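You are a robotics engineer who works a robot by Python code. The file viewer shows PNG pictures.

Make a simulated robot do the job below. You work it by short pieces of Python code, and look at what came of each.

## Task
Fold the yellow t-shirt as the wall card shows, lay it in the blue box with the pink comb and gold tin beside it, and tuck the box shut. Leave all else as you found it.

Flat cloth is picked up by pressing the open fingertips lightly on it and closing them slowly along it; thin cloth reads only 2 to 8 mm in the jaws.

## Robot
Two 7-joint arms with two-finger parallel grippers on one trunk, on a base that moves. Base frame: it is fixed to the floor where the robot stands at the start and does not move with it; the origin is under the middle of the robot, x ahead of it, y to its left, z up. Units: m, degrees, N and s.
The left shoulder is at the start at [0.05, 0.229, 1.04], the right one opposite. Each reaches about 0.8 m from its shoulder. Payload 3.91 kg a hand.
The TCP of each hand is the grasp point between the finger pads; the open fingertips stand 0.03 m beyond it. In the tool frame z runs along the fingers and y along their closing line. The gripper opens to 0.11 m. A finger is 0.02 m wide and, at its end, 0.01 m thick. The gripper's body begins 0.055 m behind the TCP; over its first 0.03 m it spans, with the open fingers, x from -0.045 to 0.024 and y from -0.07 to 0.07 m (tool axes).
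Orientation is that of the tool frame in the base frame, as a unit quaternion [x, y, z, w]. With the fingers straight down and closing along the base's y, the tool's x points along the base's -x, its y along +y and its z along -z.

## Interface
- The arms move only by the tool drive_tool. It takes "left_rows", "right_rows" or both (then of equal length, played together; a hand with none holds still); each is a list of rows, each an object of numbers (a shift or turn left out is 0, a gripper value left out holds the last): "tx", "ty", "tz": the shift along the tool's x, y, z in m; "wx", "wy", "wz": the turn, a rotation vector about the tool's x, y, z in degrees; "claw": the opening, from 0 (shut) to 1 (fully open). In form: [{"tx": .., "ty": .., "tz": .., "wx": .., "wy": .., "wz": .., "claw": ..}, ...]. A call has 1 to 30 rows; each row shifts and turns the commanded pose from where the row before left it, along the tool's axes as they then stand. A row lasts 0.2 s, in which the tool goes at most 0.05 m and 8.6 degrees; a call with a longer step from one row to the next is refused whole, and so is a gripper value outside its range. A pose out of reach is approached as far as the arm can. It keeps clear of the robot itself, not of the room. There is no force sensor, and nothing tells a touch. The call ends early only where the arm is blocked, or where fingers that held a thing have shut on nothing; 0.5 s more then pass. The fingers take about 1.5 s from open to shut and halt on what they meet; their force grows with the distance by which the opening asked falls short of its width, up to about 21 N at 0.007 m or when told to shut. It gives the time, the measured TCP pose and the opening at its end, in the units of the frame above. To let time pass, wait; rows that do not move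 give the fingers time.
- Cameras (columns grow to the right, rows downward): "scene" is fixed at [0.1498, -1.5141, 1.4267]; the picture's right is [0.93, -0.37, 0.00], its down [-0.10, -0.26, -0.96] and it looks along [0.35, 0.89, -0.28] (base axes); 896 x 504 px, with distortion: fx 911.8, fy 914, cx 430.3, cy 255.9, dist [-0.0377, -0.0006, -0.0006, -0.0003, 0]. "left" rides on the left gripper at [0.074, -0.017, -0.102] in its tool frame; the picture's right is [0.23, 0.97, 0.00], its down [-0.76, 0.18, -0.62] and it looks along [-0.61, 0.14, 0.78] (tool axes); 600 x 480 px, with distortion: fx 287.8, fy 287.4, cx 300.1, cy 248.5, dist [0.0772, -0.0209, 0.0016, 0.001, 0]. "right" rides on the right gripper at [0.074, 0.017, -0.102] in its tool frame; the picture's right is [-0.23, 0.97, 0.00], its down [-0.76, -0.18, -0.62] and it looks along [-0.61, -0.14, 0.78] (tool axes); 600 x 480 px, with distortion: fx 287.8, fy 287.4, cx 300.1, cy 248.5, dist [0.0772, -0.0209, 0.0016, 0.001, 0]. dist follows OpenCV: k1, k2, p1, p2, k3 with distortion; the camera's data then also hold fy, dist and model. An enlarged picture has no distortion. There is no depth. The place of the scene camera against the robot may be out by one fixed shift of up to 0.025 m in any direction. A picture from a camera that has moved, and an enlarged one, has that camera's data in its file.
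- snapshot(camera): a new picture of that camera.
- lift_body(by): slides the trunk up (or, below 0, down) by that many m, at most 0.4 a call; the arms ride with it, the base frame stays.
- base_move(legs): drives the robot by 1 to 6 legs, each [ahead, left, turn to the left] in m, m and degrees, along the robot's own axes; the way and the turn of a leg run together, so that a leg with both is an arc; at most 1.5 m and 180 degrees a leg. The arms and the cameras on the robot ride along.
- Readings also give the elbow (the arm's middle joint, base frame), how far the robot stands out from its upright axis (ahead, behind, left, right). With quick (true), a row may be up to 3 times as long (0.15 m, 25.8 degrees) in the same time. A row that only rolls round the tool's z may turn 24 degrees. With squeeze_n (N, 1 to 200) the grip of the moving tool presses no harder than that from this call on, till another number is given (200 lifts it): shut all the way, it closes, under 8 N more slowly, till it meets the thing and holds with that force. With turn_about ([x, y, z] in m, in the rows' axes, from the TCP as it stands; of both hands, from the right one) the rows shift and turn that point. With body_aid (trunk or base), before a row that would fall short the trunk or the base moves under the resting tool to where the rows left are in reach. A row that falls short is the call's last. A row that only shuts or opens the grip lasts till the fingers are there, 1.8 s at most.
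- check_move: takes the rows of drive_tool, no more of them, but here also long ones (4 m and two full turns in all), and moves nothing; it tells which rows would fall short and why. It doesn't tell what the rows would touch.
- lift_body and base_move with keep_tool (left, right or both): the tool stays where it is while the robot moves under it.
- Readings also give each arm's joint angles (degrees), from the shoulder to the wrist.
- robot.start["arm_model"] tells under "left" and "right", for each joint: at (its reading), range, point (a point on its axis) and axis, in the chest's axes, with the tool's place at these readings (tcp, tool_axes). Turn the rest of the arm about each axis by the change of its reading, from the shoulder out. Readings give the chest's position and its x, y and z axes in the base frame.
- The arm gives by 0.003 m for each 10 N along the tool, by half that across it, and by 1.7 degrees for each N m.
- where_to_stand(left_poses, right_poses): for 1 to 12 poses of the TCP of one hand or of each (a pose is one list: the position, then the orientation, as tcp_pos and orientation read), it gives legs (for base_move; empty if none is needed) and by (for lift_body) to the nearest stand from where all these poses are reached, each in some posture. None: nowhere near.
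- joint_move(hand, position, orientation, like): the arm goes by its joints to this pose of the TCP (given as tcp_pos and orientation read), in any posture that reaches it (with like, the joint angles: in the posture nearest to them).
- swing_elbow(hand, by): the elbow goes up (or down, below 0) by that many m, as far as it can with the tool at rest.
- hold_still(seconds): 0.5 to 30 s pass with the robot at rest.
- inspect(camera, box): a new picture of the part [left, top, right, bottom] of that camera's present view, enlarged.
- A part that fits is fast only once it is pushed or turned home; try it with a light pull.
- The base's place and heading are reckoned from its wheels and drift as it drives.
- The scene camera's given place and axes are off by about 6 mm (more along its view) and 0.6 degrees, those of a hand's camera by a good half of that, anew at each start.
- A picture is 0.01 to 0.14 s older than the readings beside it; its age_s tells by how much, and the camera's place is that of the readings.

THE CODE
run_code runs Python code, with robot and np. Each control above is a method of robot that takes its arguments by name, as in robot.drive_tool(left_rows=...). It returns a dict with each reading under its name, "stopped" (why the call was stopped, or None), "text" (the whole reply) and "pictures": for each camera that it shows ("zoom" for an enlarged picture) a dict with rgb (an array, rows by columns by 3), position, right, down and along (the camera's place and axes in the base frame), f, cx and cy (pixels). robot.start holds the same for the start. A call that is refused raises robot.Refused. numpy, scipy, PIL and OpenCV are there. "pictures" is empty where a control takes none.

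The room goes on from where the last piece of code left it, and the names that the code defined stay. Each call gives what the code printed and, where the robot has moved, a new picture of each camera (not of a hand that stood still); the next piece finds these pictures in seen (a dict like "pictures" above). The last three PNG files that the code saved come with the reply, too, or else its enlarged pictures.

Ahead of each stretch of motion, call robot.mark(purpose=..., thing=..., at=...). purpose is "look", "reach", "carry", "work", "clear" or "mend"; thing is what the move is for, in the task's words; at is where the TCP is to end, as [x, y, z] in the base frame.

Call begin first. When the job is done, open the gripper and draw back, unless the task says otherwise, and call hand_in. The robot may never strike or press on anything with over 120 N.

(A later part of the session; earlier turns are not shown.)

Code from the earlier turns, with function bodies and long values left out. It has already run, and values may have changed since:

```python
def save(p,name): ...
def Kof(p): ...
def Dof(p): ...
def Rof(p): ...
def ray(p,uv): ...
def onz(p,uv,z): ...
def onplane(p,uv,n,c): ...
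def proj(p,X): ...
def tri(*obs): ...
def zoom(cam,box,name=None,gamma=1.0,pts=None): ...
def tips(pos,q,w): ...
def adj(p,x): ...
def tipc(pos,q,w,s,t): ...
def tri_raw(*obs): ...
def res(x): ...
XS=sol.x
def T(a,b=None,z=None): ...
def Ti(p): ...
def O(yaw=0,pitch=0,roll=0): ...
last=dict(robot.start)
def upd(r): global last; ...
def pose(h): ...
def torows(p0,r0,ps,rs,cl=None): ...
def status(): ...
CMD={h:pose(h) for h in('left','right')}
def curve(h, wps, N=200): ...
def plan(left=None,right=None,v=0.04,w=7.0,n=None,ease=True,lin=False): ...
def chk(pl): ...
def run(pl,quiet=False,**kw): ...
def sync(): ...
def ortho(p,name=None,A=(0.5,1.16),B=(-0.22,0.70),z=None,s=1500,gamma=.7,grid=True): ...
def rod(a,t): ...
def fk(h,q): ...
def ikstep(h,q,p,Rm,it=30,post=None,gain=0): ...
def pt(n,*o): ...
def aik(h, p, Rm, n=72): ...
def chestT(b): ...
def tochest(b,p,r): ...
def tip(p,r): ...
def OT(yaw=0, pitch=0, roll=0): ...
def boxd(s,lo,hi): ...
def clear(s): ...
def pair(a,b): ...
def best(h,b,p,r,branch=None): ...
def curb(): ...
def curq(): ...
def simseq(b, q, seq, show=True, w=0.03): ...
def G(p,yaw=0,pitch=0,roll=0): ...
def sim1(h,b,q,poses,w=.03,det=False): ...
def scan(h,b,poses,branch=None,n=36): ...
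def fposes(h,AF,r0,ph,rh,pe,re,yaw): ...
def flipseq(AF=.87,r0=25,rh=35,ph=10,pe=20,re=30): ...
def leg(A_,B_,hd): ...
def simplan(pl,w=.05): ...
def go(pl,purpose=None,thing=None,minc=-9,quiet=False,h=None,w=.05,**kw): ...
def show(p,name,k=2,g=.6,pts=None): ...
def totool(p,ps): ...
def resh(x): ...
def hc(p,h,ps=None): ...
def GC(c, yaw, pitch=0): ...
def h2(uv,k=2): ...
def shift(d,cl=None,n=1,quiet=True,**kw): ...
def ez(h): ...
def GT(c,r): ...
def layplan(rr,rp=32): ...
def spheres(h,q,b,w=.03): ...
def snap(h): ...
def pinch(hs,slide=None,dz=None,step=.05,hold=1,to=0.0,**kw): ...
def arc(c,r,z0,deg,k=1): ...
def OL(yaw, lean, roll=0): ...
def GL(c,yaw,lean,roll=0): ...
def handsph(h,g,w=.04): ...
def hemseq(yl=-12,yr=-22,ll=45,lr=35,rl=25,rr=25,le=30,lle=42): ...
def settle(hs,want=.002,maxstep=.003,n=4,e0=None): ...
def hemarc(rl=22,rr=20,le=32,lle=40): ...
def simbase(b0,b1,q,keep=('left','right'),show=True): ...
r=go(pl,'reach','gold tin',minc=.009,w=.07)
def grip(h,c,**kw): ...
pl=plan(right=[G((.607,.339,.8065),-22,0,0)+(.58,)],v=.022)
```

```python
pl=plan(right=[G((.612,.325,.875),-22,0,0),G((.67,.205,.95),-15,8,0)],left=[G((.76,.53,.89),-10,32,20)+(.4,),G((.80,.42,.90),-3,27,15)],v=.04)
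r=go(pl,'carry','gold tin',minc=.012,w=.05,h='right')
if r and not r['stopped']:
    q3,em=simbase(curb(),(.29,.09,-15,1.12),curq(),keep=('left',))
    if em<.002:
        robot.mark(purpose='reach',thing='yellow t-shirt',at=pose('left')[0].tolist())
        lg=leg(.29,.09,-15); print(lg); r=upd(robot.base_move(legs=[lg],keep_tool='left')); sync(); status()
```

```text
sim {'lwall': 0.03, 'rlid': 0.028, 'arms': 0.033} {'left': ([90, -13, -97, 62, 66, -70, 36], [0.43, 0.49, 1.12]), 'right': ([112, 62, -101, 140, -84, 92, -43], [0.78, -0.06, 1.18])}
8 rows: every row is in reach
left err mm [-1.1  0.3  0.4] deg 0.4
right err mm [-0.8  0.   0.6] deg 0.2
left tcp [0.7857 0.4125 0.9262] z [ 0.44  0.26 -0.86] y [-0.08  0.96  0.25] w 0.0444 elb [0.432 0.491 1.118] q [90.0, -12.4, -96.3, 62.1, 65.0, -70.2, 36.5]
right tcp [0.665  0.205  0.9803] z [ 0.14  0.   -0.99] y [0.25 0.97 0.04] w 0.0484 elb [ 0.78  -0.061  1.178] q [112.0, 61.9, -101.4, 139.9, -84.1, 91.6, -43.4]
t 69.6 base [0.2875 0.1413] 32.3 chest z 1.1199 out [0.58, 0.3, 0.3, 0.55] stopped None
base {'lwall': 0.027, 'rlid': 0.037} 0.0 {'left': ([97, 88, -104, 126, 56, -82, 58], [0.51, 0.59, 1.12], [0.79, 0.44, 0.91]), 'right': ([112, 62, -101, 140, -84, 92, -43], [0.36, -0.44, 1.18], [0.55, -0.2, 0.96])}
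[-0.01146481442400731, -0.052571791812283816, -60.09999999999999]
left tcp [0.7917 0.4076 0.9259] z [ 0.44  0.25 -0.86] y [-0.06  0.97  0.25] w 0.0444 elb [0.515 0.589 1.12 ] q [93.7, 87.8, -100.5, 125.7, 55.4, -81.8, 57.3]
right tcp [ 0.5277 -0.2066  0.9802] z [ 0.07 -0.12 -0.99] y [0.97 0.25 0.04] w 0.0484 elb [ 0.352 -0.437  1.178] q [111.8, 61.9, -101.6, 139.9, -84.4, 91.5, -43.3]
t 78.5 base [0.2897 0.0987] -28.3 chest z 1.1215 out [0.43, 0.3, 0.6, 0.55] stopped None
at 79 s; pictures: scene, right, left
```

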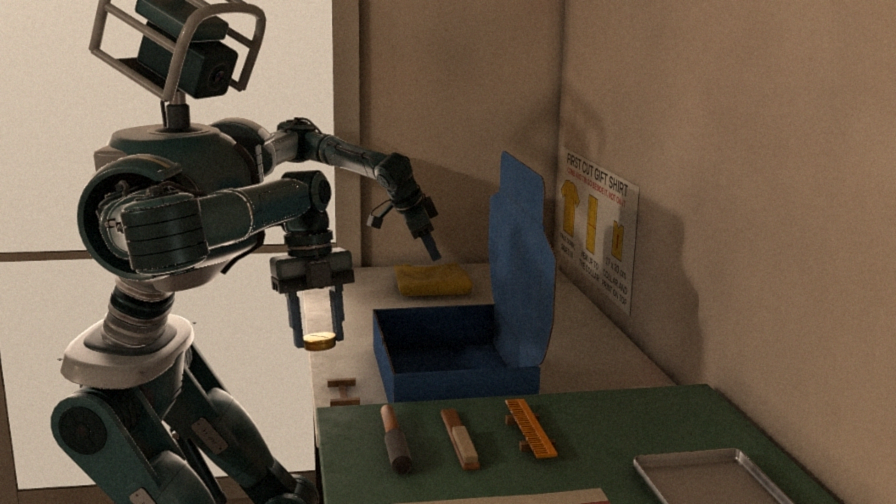

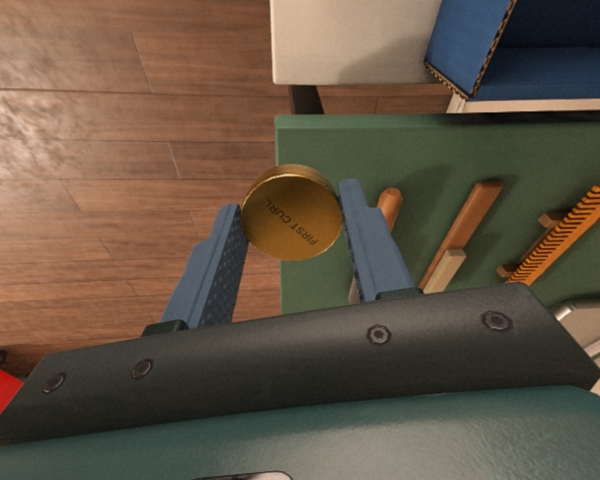

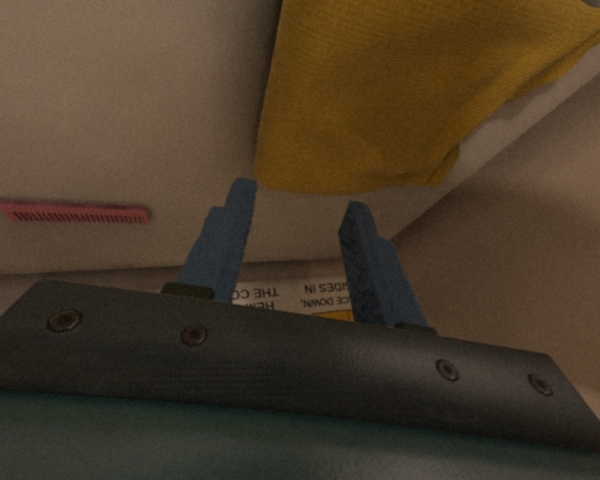

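```python
L12=snap('left');R12=snap('right')
ortho(L12,'a.png',A=(.70,1.05),B=(.15,.68),s=2200,z=.808,gamma=.55)
print('table corner R',Ti(onz(R12,(272,84),.803)),'box FR floor',Ti(onz(R12,(424,63),.803)),'top',Ti(onz(R12,(472,99),.883)))
print('wall line',Ti(onz(L12,(0,274),.8)),Ti(onz(L12,(200,266),.8)),Ti(onz(L12,(430,222),.8)),Ti(onz(L12,(590,85),.8)))
z=zoom('scene',[370,225,520,315],None); zS=adj(z,XS)
tl=tips(last['left_tcp_pos'],last['left_orientation'],.0444); show(zS,'b.png',2,.6,pts=tl)
```

```text
table corner R [ 0.5194 -0.1965  0.803 ] box FR floor [ 0.6423 -0.1822  0.803 ] top [ 0.6437 -0.1825  0.883 ]
wall line [1.1555 0.1117 0.8   ] [1.1634 0.3559 0.8   ] [1.0114 0.6973 0.8   ] [0.7848 0.6632 0.8   ]
at 79 s; pictures: a.png, b.png
```

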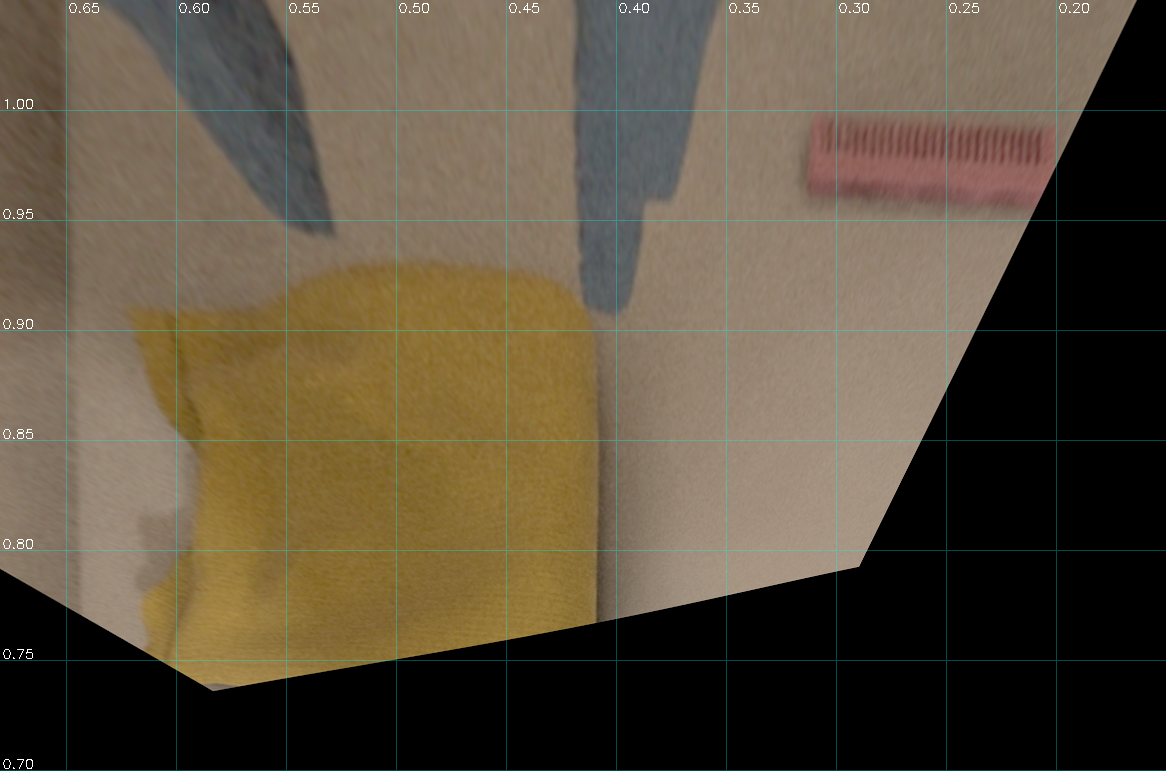

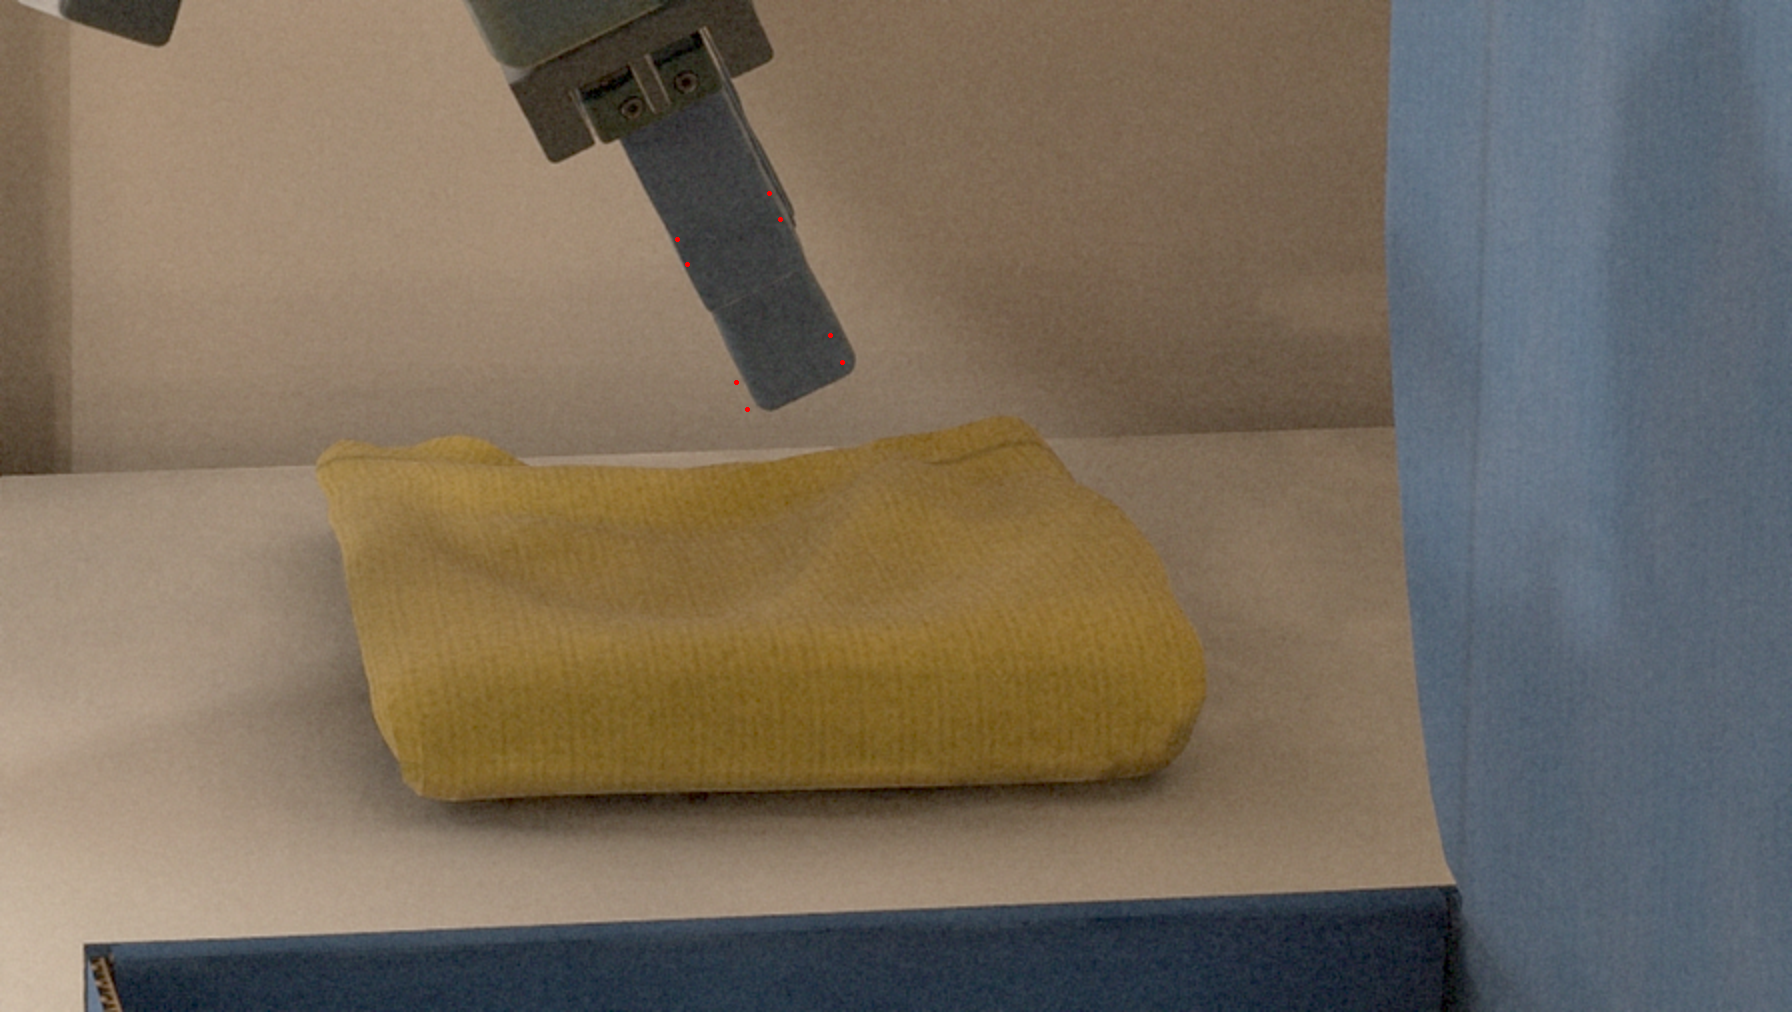

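```python
pl=plan(left=[G((.817,.417,.85),0,6,8),G((.817,.4195,.805),0,0,6)],v=.03)
r=go(pl,'reach','yellow t-shirt',minc=.012,w=.045,quiet=True)
if r:
    print(settle(['left'],want=.0018)); status(); show(snap('left'),'a.png',2,.5); z=zoom('scene',[370,225,520,315],None); show(z,'b.png',2,.6)
```

```text
sim {'lwall': 0.033} {'left': ([87, 74, -104, 96, 83, -77, 39], [0.58, 0.56, 1.11])}
7 rows: every row is in reach
left err mm [ 0.3 -0.1  0.2] deg 0.2
left err mm [ 0.3 -0.2  2. ] deg 0.4
{'left': np.float64(0.001464343138951663)}
left tcp [0.8173 0.4161 0.8338] z [ 0.    0.11 -0.99] y [-0.    0.99  0.11] w 0.0444 elb [0.577 0.556 1.108] q [84.9, 74.6, -101.7, 95.9, 81.7, -77.3, 39.0]
right tcp [ 0.5273 -0.2069  0.9801] z [ 0.07 -0.12 -0.99] y [0.97 0.25 0.04] w 0.0484 elb [ 0.352 -0.437  1.178] q [111.8, 61.9, -101.6, 139.9, -84.4, 91.5, -43.3]
t 80.8 base [0.2897 0.0987] -28.3 chest z 1.1215 out [0.47, 0.3, 0.58, 0.55] stopped None
at 81 s; pictures: scene, left, a.png, b.png
```

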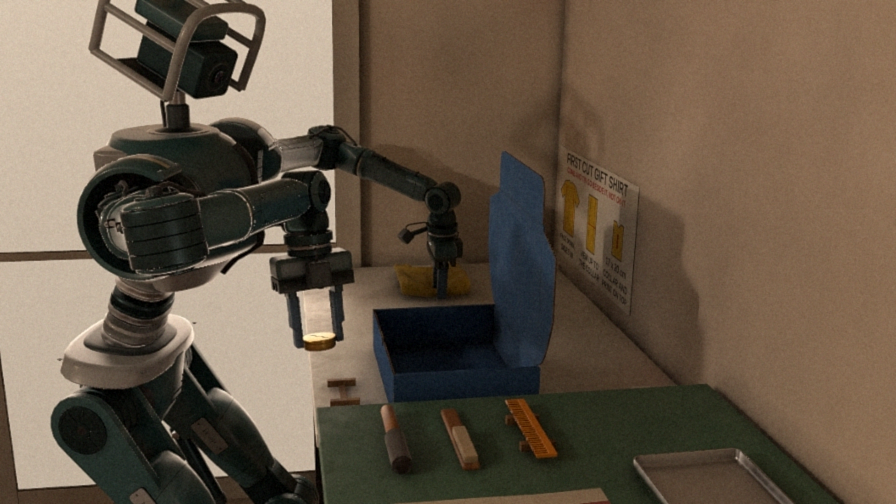

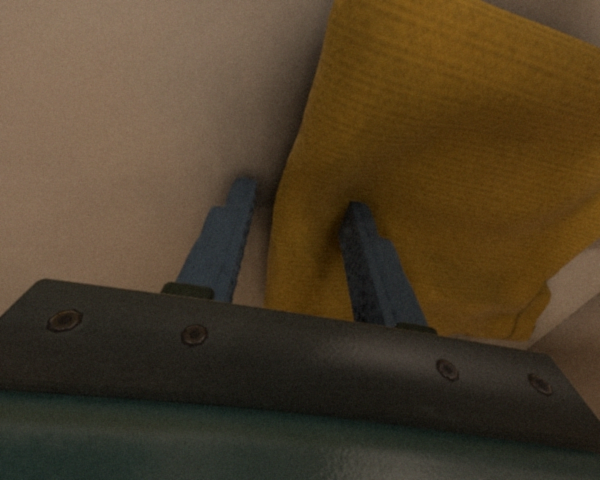

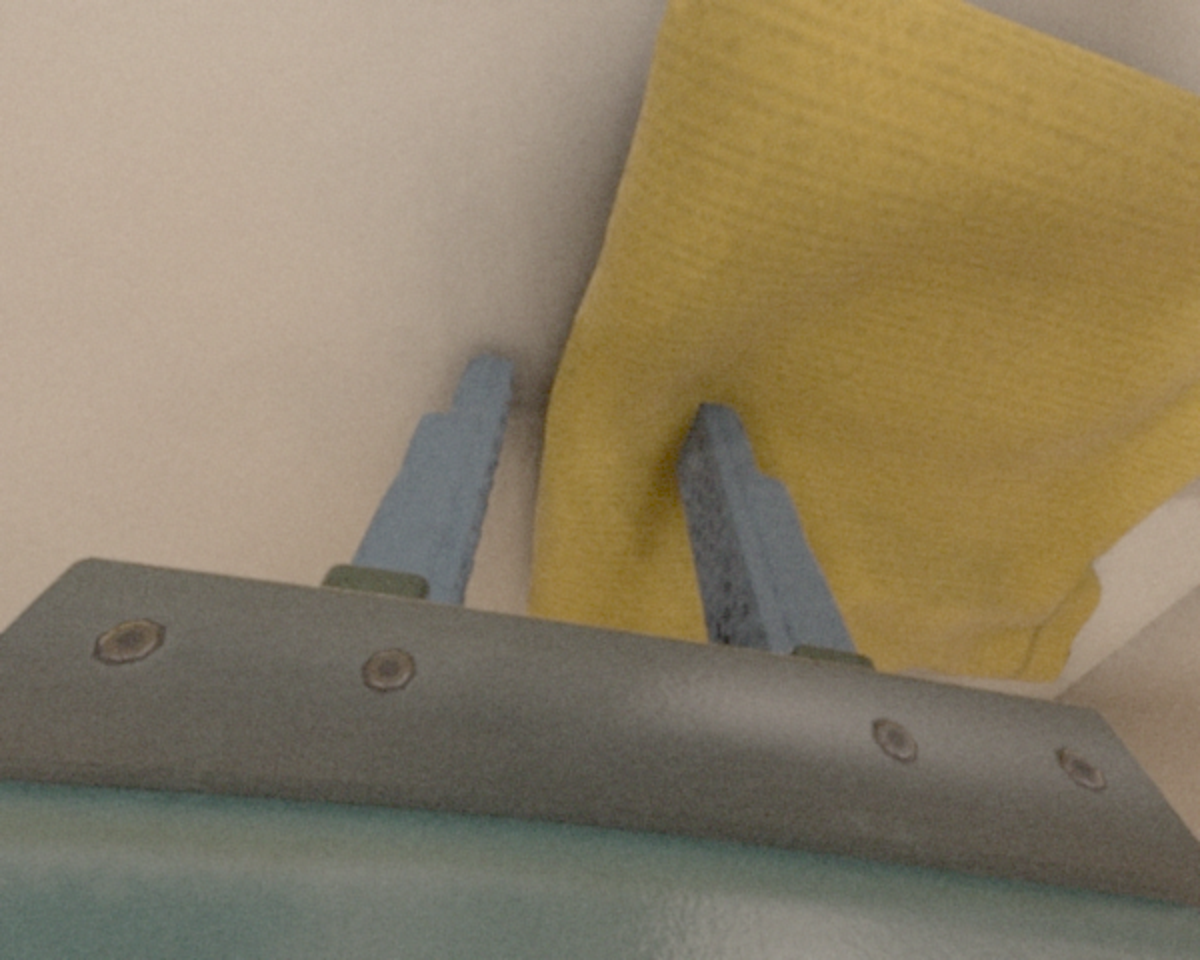

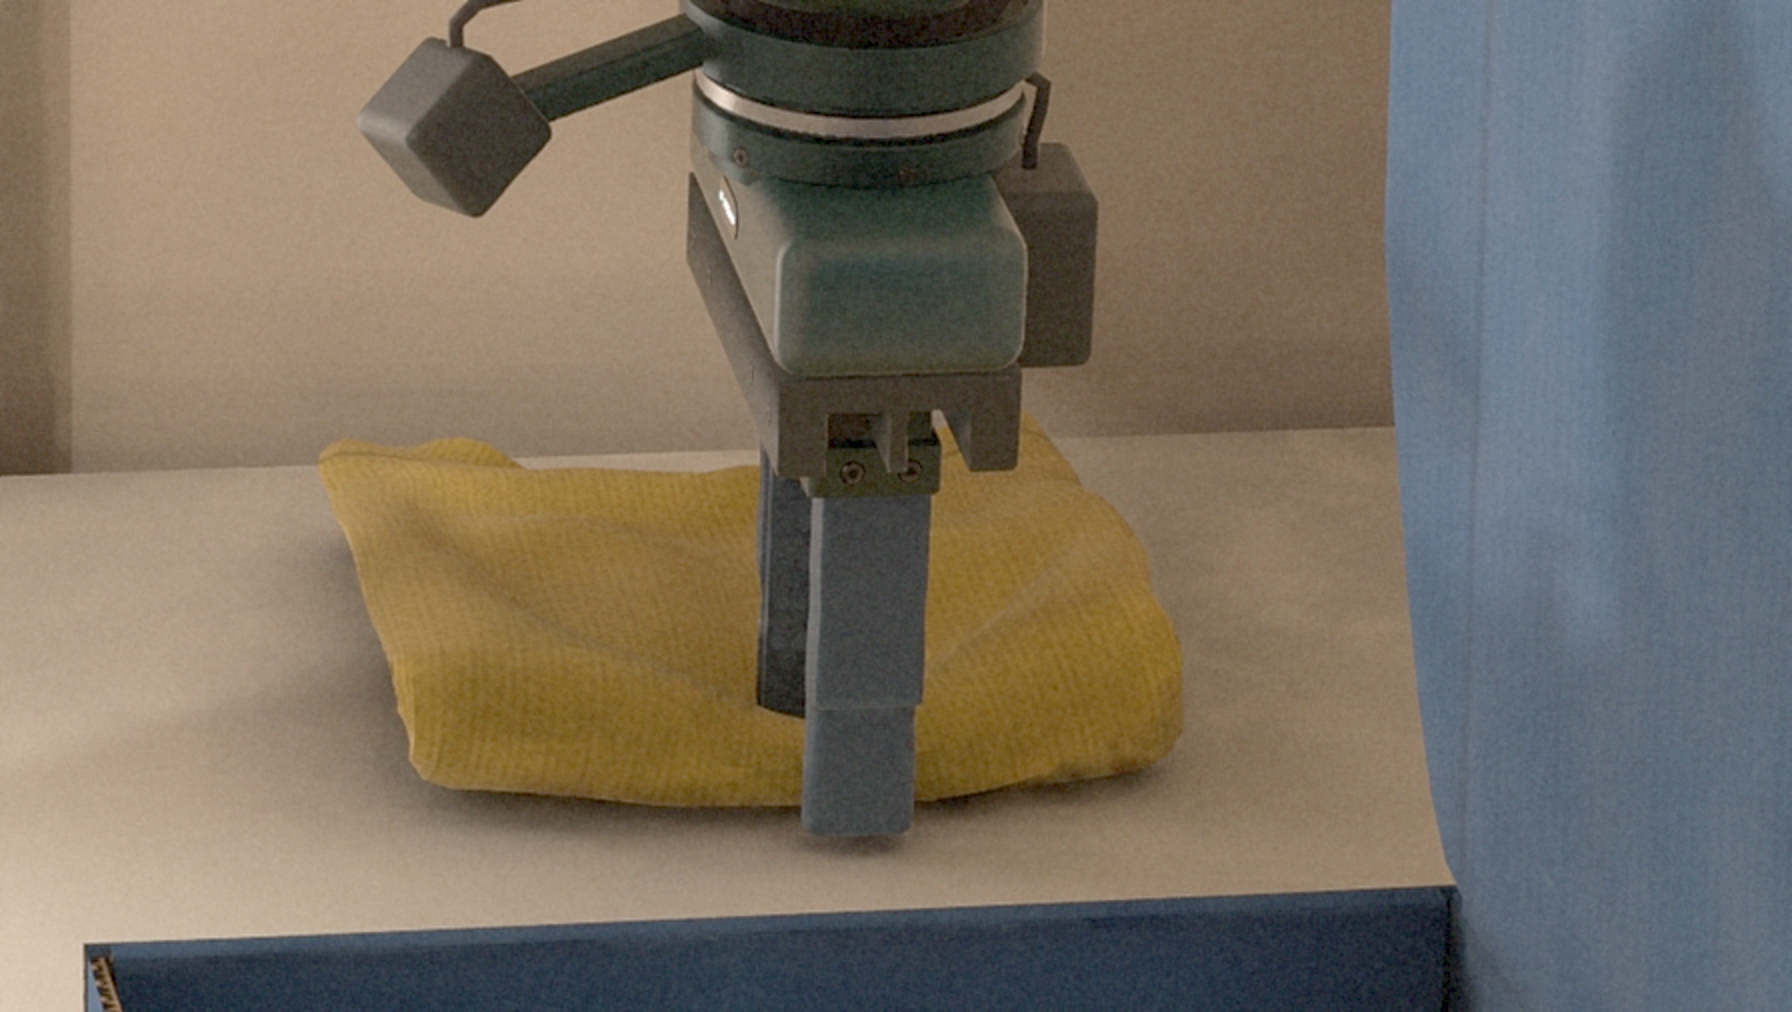

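```python
robot.mark(purpose='work',thing='yellow t-shirt',at=CMD['left'][0].tolist())
pinch(['left'],slide={'left':(0,.015,.0012)},squeeze_n=200)
show(snap('left'),'a.png',2,.5); z=zoom('scene',[370,225,520,315],None); show(z,'b.png',2,.6)
```

```text
left err mm [-0.2 -1.   2.9] deg 0.3
left tcp [0.8168 0.4303 0.8359] z [ 0.    0.11 -0.99] y [-0.    0.99  0.11] w 0.0076 elb [0.57  0.56  1.109] q [84.7, 76.2, -101.2, 95.0, 82.1, -77.2, 36.4]
right tcp [ 0.5273 -0.207   0.9801] z [ 0.07 -0.12 -0.99] y [0.97 0.25 0.04] w 0.0484 elb [ 0.352 -0.437  1.178] q [111.8, 61.9, -101.6, 139.9, -84.4, 91.5, -43.3]
t 82.8 base [0.2897 0.0987] -28.3 chest z 1.1213 out [0.47, 0.3, 0.58, 0.55] stopped None
at 83 s; pictures: scene, left, a.png, b.png
```

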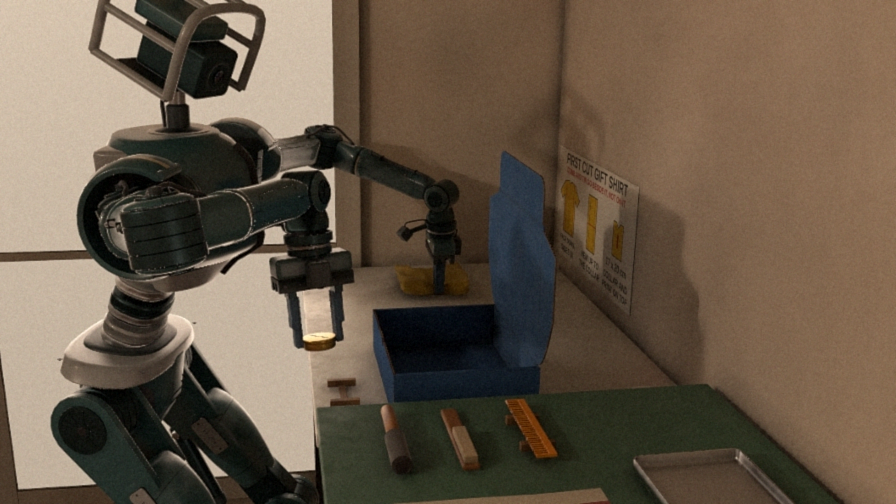

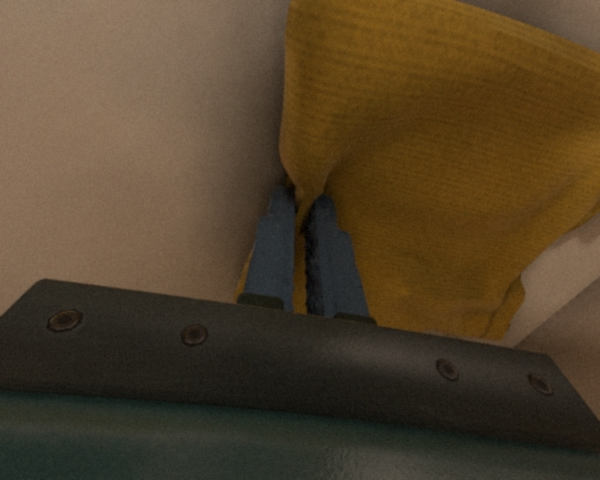

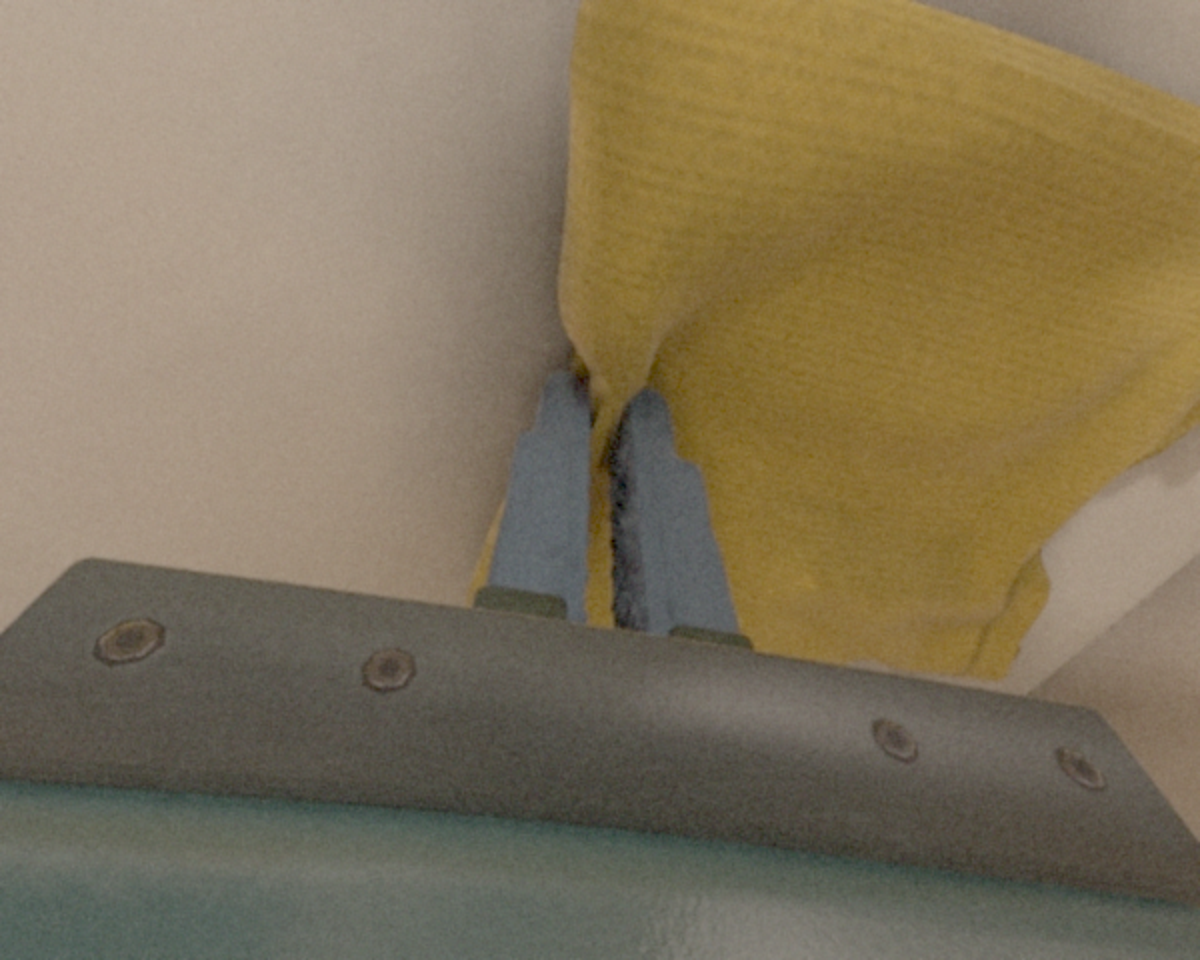

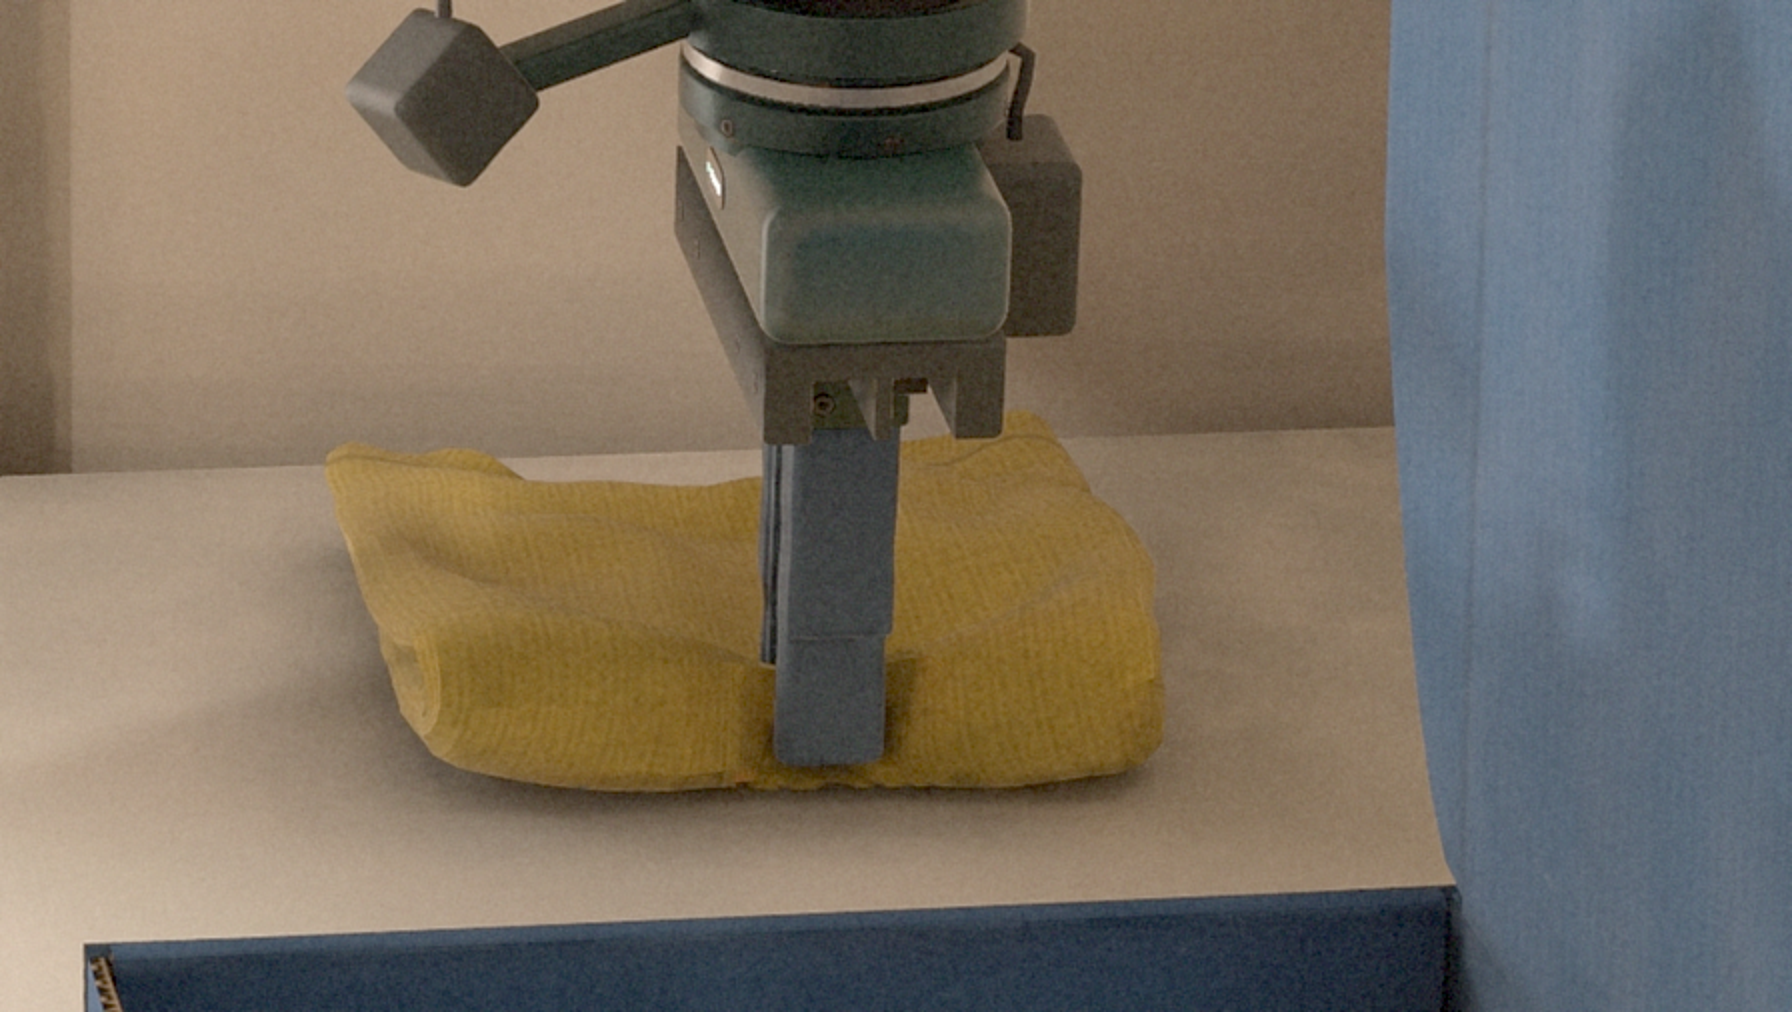

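```python
pl=plan(left=[G((.815,.45,.88),0,2,8),G((.805,.45,.98),0,6,4),G((.785,.33,1.075),0,10,-3)],v=.03)
r=go(pl,'carry','yellow t-shirt',minc=.012,w=.008)
if r: z=zoom('scene',[350,140,520,300],None); show(z,'a.png',2,.6)
```

```text
sim {'lwall': 0.037} {'left': ([110, 73, -82, 108, 99, -106, 52], [0.58, 0.55, 1.16])}
14 rows: every row is in reach
left err mm [-0.3  0.1  0.3] deg 0.5
left tcp [0.7795 0.3316 1.1048] z [ 0.17 -0.05 -0.98] y [ 0.    1.   -0.05] w 0.0064 elb [0.576 0.553 1.165] q [111.8, 73.2, -83.0, 108.6, 99.4, -105.9, 52.8]
right tcp [ 0.5278 -0.2066  0.9803] z [ 0.07 -0.12 -0.99] y [0.97 0.25 0.04] w 0.0484 elb [ 0.351 -0.437  1.179] q [111.7, 61.9, -101.6, 139.9, -84.5, 91.4, -43.2]
t 86.3 base [0.2897 0.0987] -28.3 chest z 1.1221 out [0.44, 0.3, 0.58, 0.55] stopped None
at 86 s; pictures: scene, left, a.png
```

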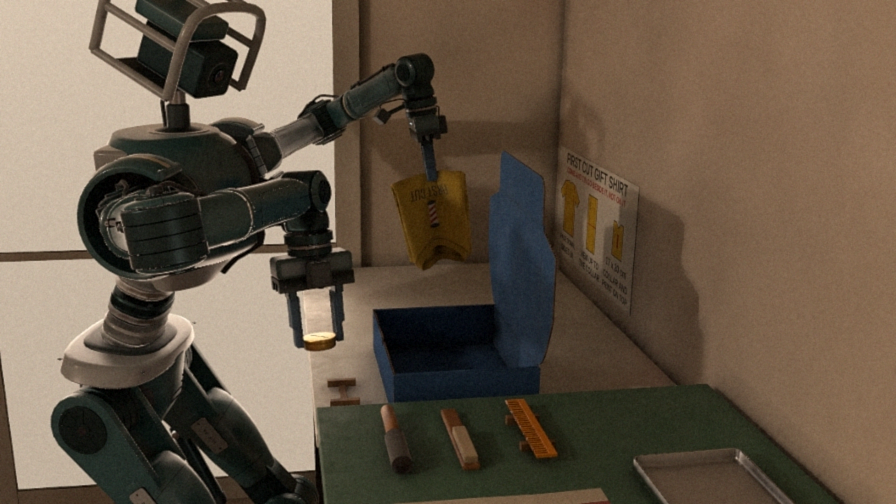

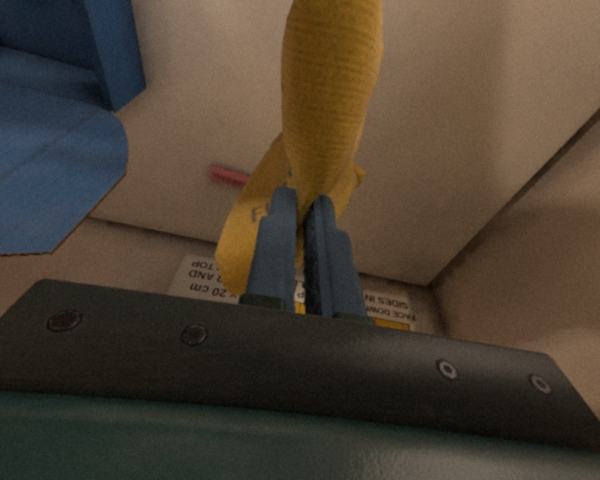

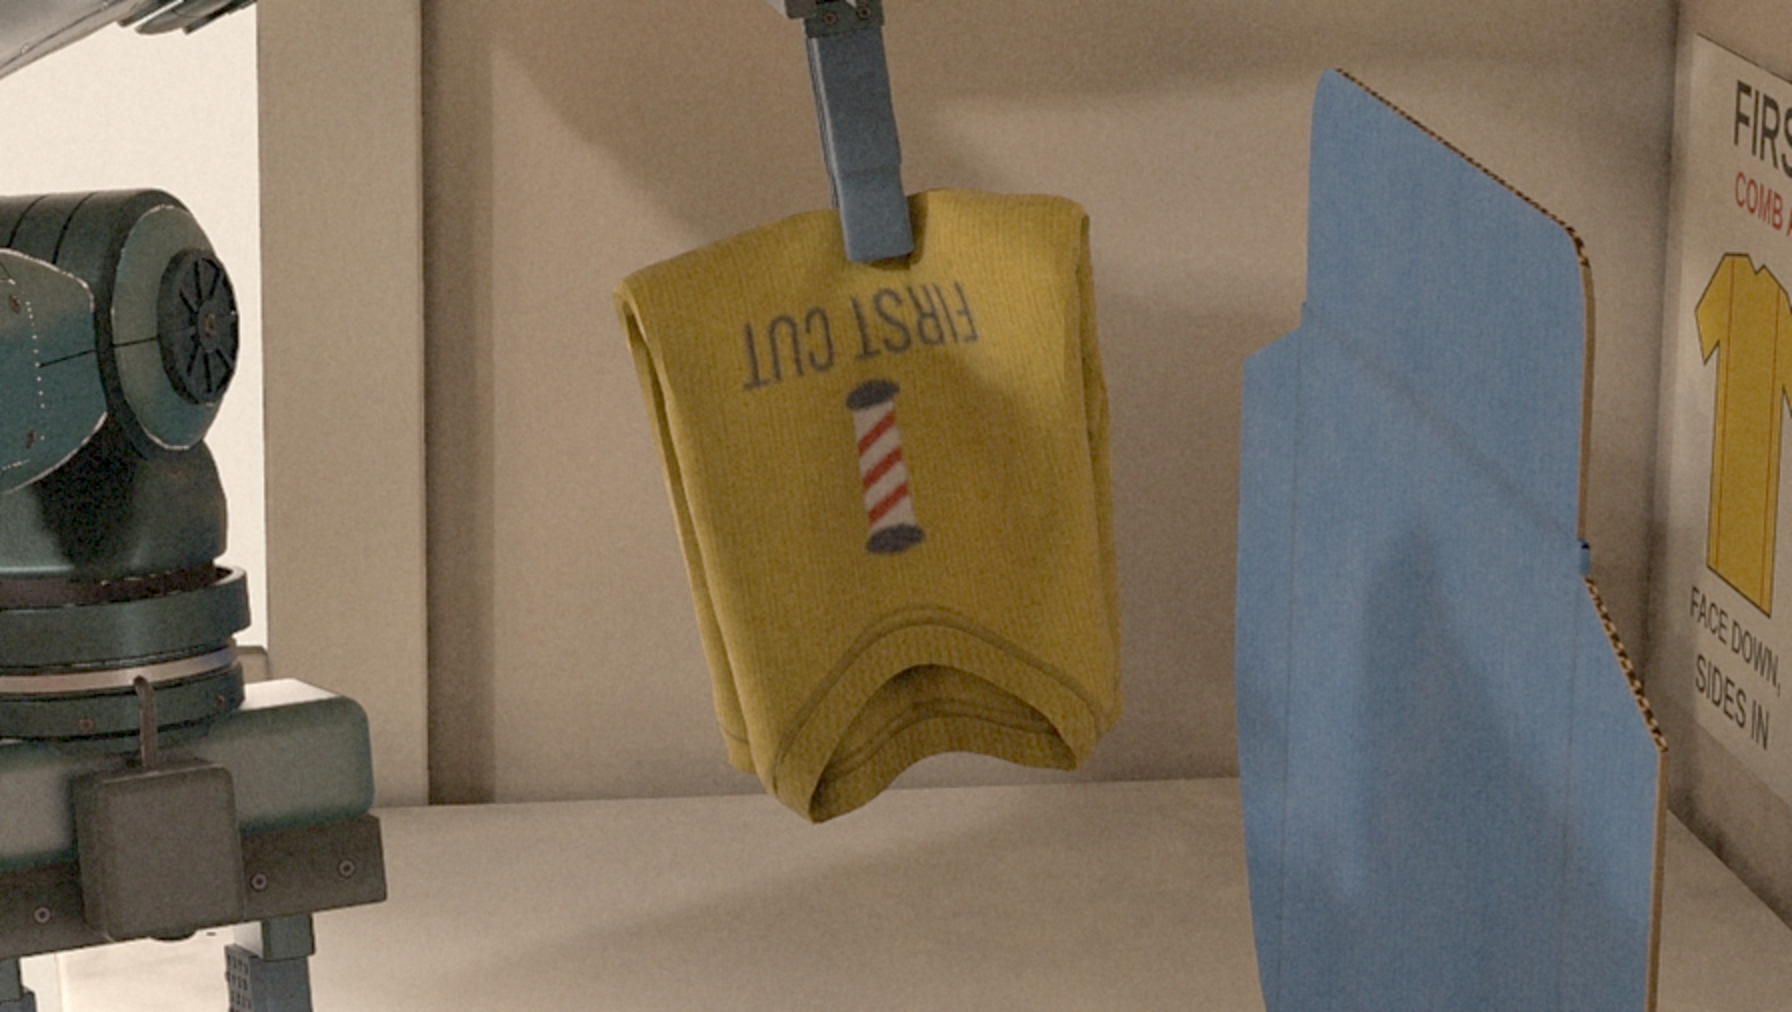

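```python
L13=snap('left'); zS=adj(z,XS)
print('BL floor',Ti(onz(L13,(146,87),.80)),'BL top outer',Ti(onz(L13,(115,111),.879)),'inner',Ti(onz(L13,(105,108),.879)))
for n,uv in(('tips',(880,260)),('neck1',(815,822)),('neck2',(1078,768)),('c1',(618,290)),('c2',(1085,208)),('top',(880,200))): print(n,Ti(onplane(zS,h2(uv),T(0,1,0),.325)))
pl=plan(left=[G((.778,.12,1.085),0,4,-10),G((.775,-.06,1.07),0,1,-15),G((.775,-.09,1.0),0,0,-17)],v=.04)
r=go(pl,'carry','yellow t-shirt',minc=.012,w=.008)
if r: z=zoom('scene',[350,210,560,400],None); show(z,'a.png',2,.55); show(snap('left'),'b.png',2,.5)
```

```text
BL floor [0.88   0.1248 0.8   ] BL top outer [0.8773 0.1262 0.879 ] inner [0.877  0.1163 0.879 ]
tips [0.7881 0.325  1.0726]
neck1 [0.768  0.325  0.8877]
neck2 [0.8548 0.325  0.9023]
c1 [0.7046 0.325  1.0652]
c2 [0.8539 0.325  1.0876]
top [0.7879 0.325  1.0918]
sim {} {'left': ([99, 12, -87, 76, 101, -80, 80], [0.7, 0.26, 1.17])}
14 rows: every row is in reach
left err mm [ 0.1 -0.1  0.5] deg 0.2
left tcp [ 0.7751 -0.0813  1.0292] z [ 0.   -0.29 -0.96] y [ 0.    0.96 -0.29] w 0.0064 elb [0.705 0.264 1.173] q [99.4, 12.6, -87.3, 76.4, 100.6, -80.1, 80.1]
right tcp [ 0.5277 -0.2067  0.9801] z [ 0.07 -0.12 -0.99] y [0.97 0.25 0.04] w 0.0484 elb [ 0.352 -0.437  1.178] q [111.7, 61.9, -101.6, 139.9, -84.4, 91.4, -43.3]
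t 91.8 base [0.2897 0.0987] -28.3 chest z 1.1216 out [0.56, 0.3, 0.34, 0.55] stopped None
at 93 s; pictures: scene, left, a.png, b.png
```

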